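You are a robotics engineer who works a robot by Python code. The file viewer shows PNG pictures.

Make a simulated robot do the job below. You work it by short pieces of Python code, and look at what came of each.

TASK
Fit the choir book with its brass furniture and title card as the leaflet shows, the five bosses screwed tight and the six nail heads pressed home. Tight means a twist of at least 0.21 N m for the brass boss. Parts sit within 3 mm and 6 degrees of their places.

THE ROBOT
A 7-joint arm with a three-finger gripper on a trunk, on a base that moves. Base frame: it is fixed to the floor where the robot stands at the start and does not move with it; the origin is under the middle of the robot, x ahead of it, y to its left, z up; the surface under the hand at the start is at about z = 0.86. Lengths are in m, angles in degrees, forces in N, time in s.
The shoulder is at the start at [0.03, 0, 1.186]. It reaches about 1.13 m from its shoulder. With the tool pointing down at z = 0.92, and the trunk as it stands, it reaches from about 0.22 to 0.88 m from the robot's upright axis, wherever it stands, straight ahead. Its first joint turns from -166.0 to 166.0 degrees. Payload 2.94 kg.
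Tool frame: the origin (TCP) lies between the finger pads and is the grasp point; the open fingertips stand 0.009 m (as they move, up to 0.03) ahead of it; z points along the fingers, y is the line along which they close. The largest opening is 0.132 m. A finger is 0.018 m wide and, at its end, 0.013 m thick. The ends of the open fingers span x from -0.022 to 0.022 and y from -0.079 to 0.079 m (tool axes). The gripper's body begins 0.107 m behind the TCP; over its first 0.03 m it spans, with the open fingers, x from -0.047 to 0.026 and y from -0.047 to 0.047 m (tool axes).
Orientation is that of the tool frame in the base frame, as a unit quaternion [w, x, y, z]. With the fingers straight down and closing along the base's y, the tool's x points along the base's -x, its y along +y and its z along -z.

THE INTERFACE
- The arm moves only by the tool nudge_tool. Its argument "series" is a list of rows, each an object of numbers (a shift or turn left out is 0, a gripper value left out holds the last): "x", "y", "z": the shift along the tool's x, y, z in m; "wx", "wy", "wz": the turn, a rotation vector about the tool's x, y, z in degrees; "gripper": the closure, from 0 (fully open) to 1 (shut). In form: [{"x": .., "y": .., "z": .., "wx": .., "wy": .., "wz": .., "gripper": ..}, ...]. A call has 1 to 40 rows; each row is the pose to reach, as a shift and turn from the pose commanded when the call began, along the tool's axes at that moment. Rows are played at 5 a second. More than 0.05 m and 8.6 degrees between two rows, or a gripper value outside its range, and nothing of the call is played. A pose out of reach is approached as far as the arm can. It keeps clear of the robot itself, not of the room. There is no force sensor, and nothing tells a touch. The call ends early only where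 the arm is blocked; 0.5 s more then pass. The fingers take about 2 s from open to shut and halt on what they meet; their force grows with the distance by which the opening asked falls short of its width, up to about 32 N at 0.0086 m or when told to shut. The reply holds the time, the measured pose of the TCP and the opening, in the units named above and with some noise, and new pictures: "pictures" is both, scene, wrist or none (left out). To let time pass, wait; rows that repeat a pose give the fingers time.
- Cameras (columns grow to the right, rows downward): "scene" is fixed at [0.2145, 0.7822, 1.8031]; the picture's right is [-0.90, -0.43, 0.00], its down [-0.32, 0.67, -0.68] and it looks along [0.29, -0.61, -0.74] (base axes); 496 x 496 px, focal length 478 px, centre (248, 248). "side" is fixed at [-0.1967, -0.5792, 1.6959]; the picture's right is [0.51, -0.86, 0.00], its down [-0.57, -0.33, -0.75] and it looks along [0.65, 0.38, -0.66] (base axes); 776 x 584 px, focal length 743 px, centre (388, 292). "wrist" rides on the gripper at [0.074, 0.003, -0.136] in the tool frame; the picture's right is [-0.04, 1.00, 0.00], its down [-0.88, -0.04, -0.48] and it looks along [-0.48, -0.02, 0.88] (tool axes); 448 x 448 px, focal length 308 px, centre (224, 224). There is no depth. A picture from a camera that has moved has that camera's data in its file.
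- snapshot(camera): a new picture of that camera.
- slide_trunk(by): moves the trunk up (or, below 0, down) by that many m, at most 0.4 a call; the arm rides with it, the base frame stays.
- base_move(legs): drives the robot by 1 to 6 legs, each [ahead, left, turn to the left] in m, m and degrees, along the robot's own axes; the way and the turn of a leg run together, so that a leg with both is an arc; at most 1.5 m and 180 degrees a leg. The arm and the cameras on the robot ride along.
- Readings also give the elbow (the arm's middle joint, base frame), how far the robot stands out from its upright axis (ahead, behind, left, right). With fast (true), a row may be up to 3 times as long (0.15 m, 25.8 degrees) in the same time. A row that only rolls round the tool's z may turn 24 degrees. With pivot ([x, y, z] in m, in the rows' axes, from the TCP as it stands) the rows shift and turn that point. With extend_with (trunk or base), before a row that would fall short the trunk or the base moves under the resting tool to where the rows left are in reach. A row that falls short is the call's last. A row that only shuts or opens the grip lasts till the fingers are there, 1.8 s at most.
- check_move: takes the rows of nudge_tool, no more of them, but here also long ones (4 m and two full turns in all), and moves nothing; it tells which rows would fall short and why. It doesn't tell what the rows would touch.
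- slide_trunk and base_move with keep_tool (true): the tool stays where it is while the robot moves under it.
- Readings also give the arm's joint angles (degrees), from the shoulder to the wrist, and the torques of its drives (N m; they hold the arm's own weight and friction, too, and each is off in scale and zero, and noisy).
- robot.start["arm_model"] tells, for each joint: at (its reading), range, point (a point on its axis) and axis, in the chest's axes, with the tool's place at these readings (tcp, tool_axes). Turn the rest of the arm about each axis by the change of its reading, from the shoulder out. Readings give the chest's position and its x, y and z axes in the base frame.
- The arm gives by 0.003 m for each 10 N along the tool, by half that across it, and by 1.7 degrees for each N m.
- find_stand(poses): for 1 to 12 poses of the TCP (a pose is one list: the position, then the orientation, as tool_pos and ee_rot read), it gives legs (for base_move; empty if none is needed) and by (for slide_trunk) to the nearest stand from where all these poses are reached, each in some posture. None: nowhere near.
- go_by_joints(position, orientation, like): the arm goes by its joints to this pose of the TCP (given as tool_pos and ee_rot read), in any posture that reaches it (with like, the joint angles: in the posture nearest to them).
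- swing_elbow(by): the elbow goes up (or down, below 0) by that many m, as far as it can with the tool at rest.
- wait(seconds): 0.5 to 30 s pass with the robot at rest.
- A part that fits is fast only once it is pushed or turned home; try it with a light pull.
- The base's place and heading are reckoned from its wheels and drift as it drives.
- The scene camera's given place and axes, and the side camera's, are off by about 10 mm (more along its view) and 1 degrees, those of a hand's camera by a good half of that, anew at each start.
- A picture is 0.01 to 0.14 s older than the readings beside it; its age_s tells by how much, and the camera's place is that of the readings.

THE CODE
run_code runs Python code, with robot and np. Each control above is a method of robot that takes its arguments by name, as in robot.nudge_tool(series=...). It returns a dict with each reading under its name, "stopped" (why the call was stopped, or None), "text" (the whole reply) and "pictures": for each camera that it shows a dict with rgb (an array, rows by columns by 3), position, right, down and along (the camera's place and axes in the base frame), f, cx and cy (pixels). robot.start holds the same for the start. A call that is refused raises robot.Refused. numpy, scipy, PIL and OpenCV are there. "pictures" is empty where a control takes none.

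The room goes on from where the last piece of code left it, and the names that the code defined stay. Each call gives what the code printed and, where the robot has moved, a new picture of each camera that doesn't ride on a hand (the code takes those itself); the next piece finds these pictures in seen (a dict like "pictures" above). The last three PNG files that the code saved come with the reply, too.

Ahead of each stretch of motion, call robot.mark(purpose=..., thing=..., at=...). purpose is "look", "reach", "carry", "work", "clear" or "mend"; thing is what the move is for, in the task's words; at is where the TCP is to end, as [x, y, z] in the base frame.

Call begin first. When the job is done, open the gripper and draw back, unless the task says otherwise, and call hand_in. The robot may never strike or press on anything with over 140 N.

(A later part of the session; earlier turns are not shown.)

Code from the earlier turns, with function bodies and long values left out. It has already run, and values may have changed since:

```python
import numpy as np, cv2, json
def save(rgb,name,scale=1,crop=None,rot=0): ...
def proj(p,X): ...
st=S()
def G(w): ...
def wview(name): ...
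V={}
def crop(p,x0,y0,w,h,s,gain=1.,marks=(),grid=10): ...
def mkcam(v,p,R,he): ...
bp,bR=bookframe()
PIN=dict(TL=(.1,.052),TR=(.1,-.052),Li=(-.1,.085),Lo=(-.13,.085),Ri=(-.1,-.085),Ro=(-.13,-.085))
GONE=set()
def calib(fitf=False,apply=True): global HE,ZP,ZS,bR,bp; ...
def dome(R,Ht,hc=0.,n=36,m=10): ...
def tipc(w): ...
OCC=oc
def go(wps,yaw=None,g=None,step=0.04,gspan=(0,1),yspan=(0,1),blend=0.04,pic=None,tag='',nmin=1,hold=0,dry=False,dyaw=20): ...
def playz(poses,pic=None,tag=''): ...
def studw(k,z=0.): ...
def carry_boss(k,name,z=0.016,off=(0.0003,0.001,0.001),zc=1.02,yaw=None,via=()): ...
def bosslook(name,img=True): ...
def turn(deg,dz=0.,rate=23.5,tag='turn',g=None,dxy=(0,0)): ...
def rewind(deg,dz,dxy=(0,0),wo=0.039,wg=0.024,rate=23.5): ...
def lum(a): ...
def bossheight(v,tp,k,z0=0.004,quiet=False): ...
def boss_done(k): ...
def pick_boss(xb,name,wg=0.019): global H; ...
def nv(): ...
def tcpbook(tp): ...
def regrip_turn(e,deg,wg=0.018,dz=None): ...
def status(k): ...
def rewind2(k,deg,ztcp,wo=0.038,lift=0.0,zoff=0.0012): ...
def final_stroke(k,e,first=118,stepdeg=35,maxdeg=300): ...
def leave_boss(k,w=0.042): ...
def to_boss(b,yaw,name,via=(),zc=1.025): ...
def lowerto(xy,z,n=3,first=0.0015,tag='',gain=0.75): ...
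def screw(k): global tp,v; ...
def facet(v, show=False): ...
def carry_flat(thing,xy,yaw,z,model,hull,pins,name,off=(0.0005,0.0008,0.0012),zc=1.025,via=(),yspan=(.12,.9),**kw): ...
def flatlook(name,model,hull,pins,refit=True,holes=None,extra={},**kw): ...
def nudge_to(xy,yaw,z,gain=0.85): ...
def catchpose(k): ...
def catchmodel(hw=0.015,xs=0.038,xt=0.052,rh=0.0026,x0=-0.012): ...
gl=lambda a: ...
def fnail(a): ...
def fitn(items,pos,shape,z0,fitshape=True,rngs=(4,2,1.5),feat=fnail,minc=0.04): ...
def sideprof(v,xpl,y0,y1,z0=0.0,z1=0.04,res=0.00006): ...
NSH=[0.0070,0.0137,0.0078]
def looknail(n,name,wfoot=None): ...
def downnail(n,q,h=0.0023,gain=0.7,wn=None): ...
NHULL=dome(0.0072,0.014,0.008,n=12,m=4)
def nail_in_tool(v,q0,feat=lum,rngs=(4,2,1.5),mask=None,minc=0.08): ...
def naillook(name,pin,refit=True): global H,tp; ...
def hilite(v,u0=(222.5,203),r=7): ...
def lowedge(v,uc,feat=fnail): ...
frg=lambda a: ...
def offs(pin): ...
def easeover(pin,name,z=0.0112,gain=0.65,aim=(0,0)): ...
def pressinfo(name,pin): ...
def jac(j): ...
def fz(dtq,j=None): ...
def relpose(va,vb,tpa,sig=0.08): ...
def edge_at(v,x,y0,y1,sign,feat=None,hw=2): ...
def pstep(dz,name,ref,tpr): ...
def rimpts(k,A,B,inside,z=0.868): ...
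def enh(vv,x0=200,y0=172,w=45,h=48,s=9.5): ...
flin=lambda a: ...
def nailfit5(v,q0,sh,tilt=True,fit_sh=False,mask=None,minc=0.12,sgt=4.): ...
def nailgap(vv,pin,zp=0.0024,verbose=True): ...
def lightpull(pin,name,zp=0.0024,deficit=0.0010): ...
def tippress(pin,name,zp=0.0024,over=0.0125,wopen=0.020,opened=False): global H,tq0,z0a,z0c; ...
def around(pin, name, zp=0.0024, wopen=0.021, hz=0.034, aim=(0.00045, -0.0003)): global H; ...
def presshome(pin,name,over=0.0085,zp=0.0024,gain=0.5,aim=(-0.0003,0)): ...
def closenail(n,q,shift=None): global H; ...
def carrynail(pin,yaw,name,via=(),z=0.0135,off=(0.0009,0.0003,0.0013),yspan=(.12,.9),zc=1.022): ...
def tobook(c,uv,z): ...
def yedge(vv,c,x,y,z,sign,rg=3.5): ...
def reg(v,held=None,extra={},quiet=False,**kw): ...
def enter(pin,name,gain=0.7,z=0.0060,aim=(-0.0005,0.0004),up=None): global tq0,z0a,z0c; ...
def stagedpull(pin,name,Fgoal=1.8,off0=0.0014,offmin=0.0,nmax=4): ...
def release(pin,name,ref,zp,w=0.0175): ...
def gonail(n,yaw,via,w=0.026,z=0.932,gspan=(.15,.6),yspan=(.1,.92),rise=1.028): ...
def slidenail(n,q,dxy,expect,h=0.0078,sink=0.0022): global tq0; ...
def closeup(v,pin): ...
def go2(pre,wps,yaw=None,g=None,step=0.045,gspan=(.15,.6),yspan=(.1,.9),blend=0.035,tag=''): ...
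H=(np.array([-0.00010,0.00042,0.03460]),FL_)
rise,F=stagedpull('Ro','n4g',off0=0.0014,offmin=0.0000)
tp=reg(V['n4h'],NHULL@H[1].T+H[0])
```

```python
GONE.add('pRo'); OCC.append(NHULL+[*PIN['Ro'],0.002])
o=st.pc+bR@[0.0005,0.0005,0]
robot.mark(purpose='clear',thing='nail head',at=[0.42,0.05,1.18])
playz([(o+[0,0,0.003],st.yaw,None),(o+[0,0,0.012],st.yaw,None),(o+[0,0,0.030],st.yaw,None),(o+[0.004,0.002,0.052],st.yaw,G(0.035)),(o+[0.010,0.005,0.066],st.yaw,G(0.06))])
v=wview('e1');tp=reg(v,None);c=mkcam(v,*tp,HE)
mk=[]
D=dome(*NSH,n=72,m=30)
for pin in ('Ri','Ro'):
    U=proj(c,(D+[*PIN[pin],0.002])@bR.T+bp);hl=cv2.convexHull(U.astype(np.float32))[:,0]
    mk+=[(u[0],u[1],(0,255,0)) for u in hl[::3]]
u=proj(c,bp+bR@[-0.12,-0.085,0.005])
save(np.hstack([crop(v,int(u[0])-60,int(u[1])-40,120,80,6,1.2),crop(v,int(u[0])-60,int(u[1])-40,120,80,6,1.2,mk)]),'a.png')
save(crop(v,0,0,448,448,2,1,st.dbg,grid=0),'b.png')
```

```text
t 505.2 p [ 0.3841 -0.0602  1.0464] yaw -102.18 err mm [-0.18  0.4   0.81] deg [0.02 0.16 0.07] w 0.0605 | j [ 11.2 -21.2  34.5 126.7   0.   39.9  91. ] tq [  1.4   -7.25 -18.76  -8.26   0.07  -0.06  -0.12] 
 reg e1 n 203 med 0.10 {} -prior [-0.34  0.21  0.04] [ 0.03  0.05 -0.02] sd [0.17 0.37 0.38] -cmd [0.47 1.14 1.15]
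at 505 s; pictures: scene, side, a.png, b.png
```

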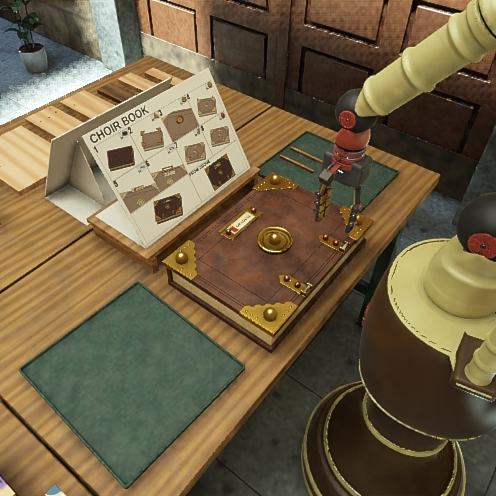

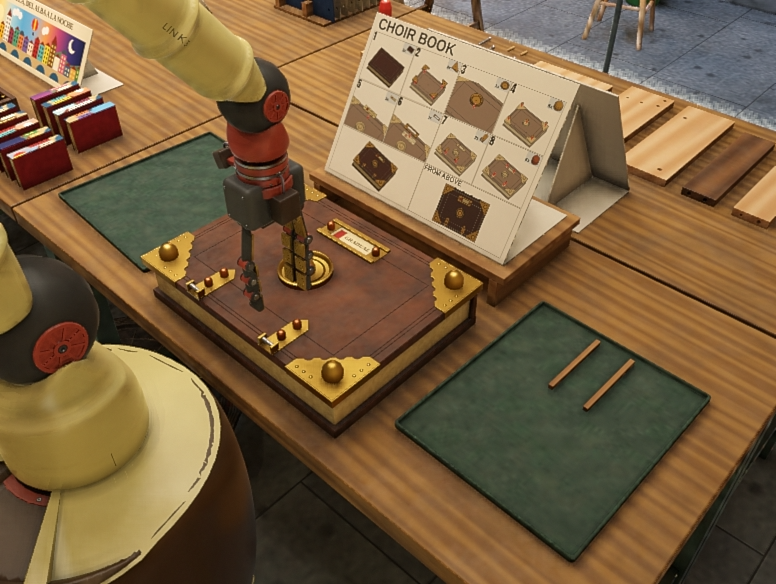

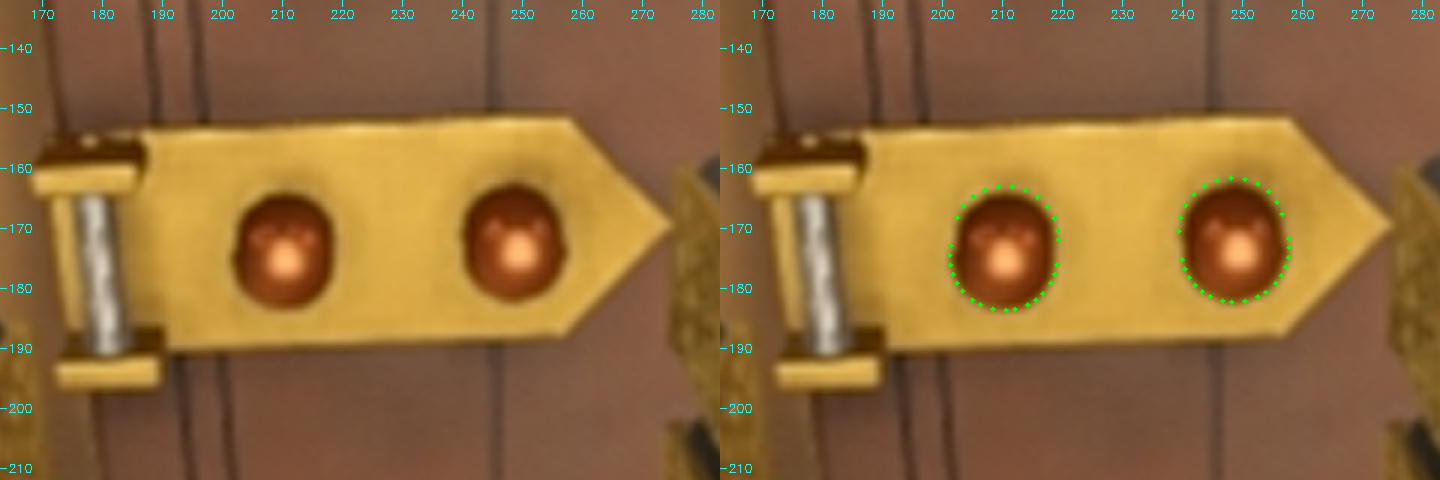

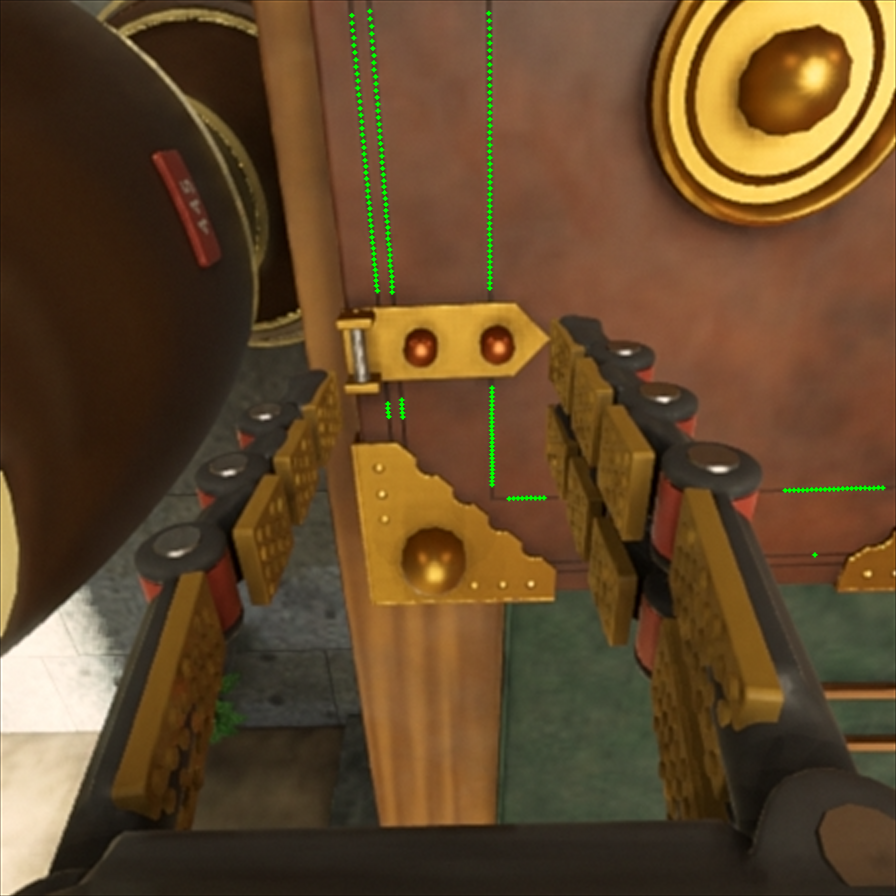

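```python
t=np.array([0.45,0.07,1.20])
kw=dict(g=0.0,step=0.045,gspan=(0.0,0.9),blend=0.05)
w_=[st.pc+[0.01,0.015,0.06],t]
chk=go(w_,dry=True,**kw);print(chk)
assert chk.startswith('every row')
robot.mark(purpose='clear',thing='choir book',at=[float(x) for x in t])
go(w_,**kw)
v=wview('e2')
save(crop(v,0,0,448,448,2.5,1,grid=0),'a.png')
def avgpic(cam,n=6):
    return np.mean([robot.snapshot(camera=cam)['pictures'][cam]['rgb'].astype(np.float32) for _ in range(n)],0).astype(np.uint8)
s_side=avgpic('side');s_sc=avgpic('scene')
save(cv2.resize(s_side[160:450,125:500],None,fx=3.4,fy=3.4,interpolation=cv2.INTER_CUBIC),'b.png')
save(cv2.resize(s_sc[150:360,150:390],None,fx=5,fy=5,interpolation=cv2.INTER_CUBIC),'c.png')
```

```text
every row is in reach
 t 507.0 p [0.448  0.0703 1.2022] yaw -102.34 err mm [-2.   0.3  2.2] deg [-0.22  0.27 -0.09] w 0.132 | j [-10.9 -18.5  22.4 113.1  -0.1  63.2 113.2] tq [  1.39  -9.19 -19.46 -10.27   0.02  -0.16  -0.05]
at 507 s; pictures: scene, side, a.png, b.png, c.png
```

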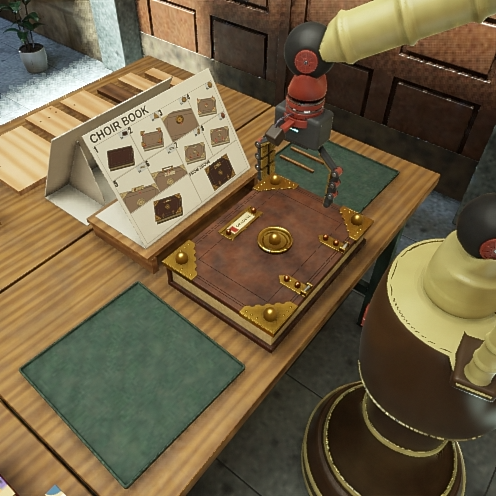

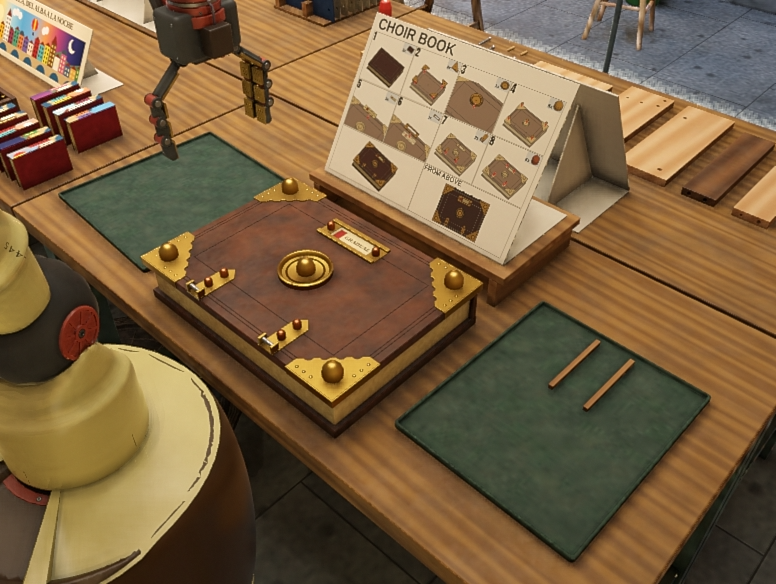

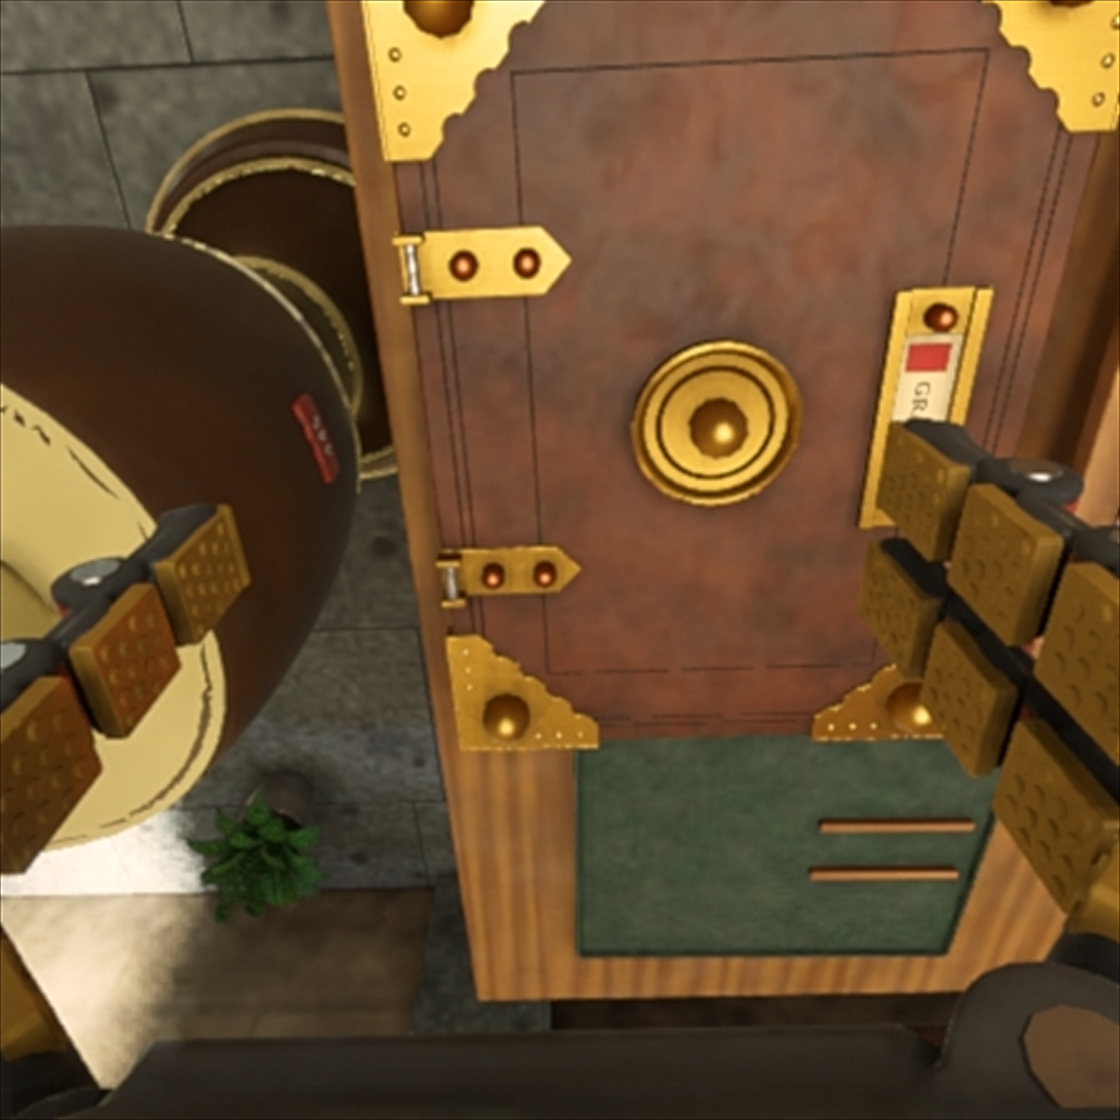

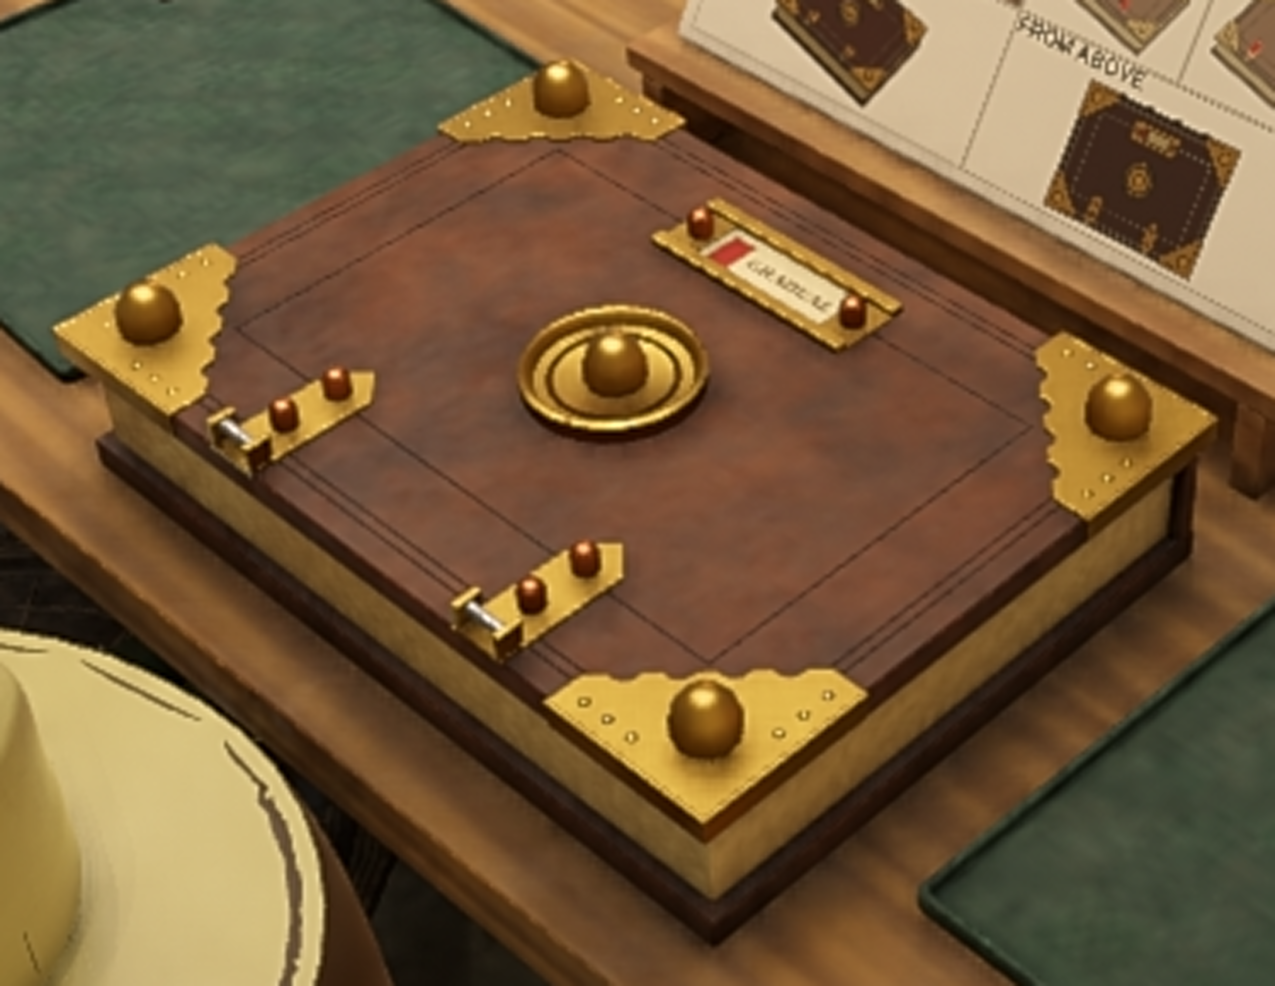

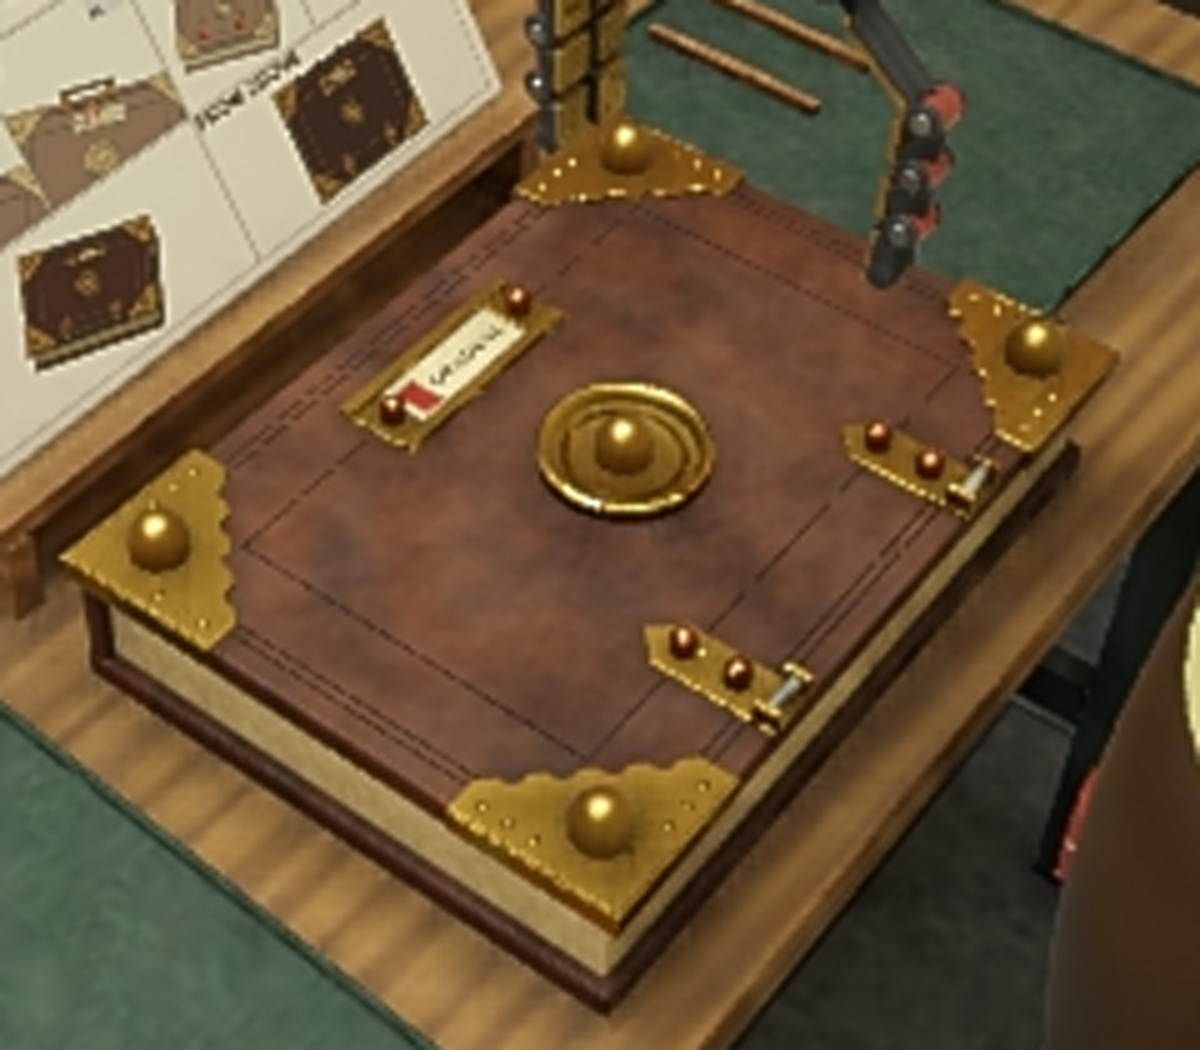

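```python
v=V['e2'];tp=reg(v,None);c=mkcam(v,*tp,HE)
mk=[]
for y in (0.085,-0.085):
    P=np.array([(-0.012,-0.015),(0.038,-0.015),(0.052,0),(0.038,0.015),(-0.012,0.015)])+[-0.13,y]
    for a,b in zip(P[:-1],P[1:]):
        for s in np.linspace(0,1,7):
            mk.append((*proj(c,bp+bR@[*(a+(b-a)*s),0.002]),(0,255,255)))
for pin in PIN:
    U=proj(c,(D+[*PIN[pin],0.003 if pin[0]=='T' else 0.002])@bR.T+bp);hl=cv2.convexHull(U.astype(np.float32))[:,0]
    mk+=[(u[0],u[1],(0,255,0)) for u in hl[::6]]
ims=[]
for xy in ((-0.118,0.085),(-0.118,-0.085),(0.1,0.035)):
    u=proj(c,bp+bR@[*xy,0.004]);ims.append(crop(v,int(u[0])-42,int(u[1])-30,84,60,6,1.1,mk))
save(np.hstack(ims),'a.png')
save(cv2.resize(s_side[10:270,320:580],None,fx=4.4,fy=4.4,interpolation=cv2.INTER_CUBIC),'b.png')
print('px per mm', np.linalg.norm(proj(c,bp+bR@[-0.11,0.085,0])-proj(c,bp+bR@[-0.12,0.085,0]))/10)
```

```text
reg e2 n 598 med 0.10 {} -prior [ 0.33  0.23 -0.67] [0.   0.04 0.04] sd [0.36 0.35 0.27] -cmd [-1.54  0.66  2.44]
px per mm 0.8287667062012973
at 507 s; pictures: a.png, b.png
```

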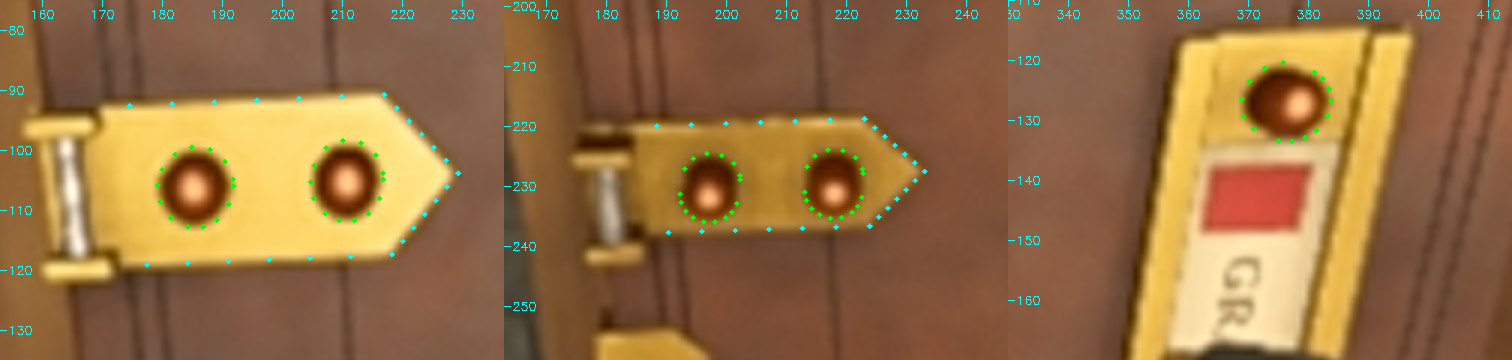

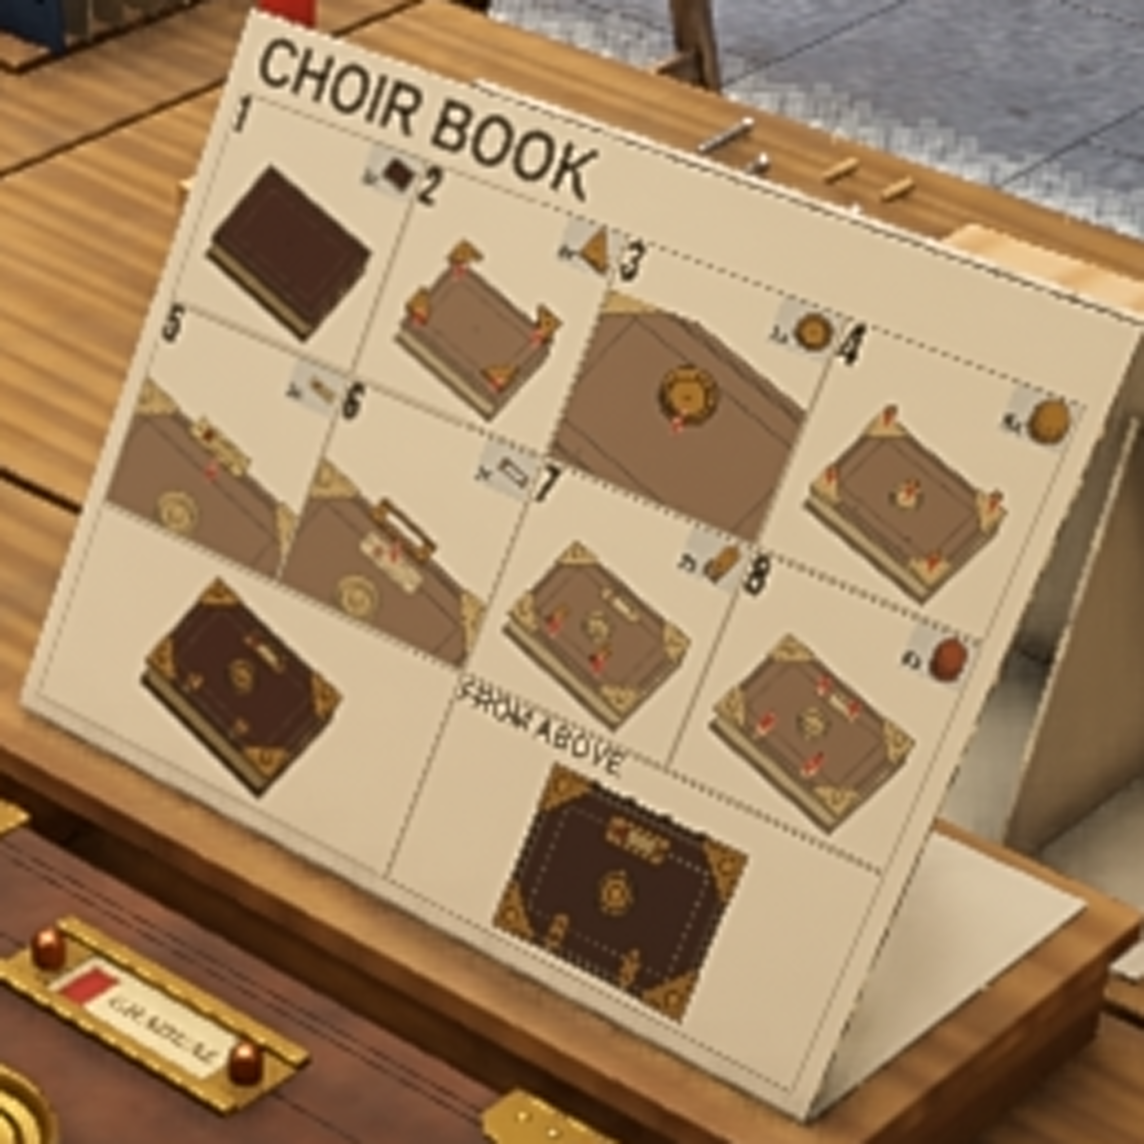

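Request:
hand_in()

```text
Handed in.
```

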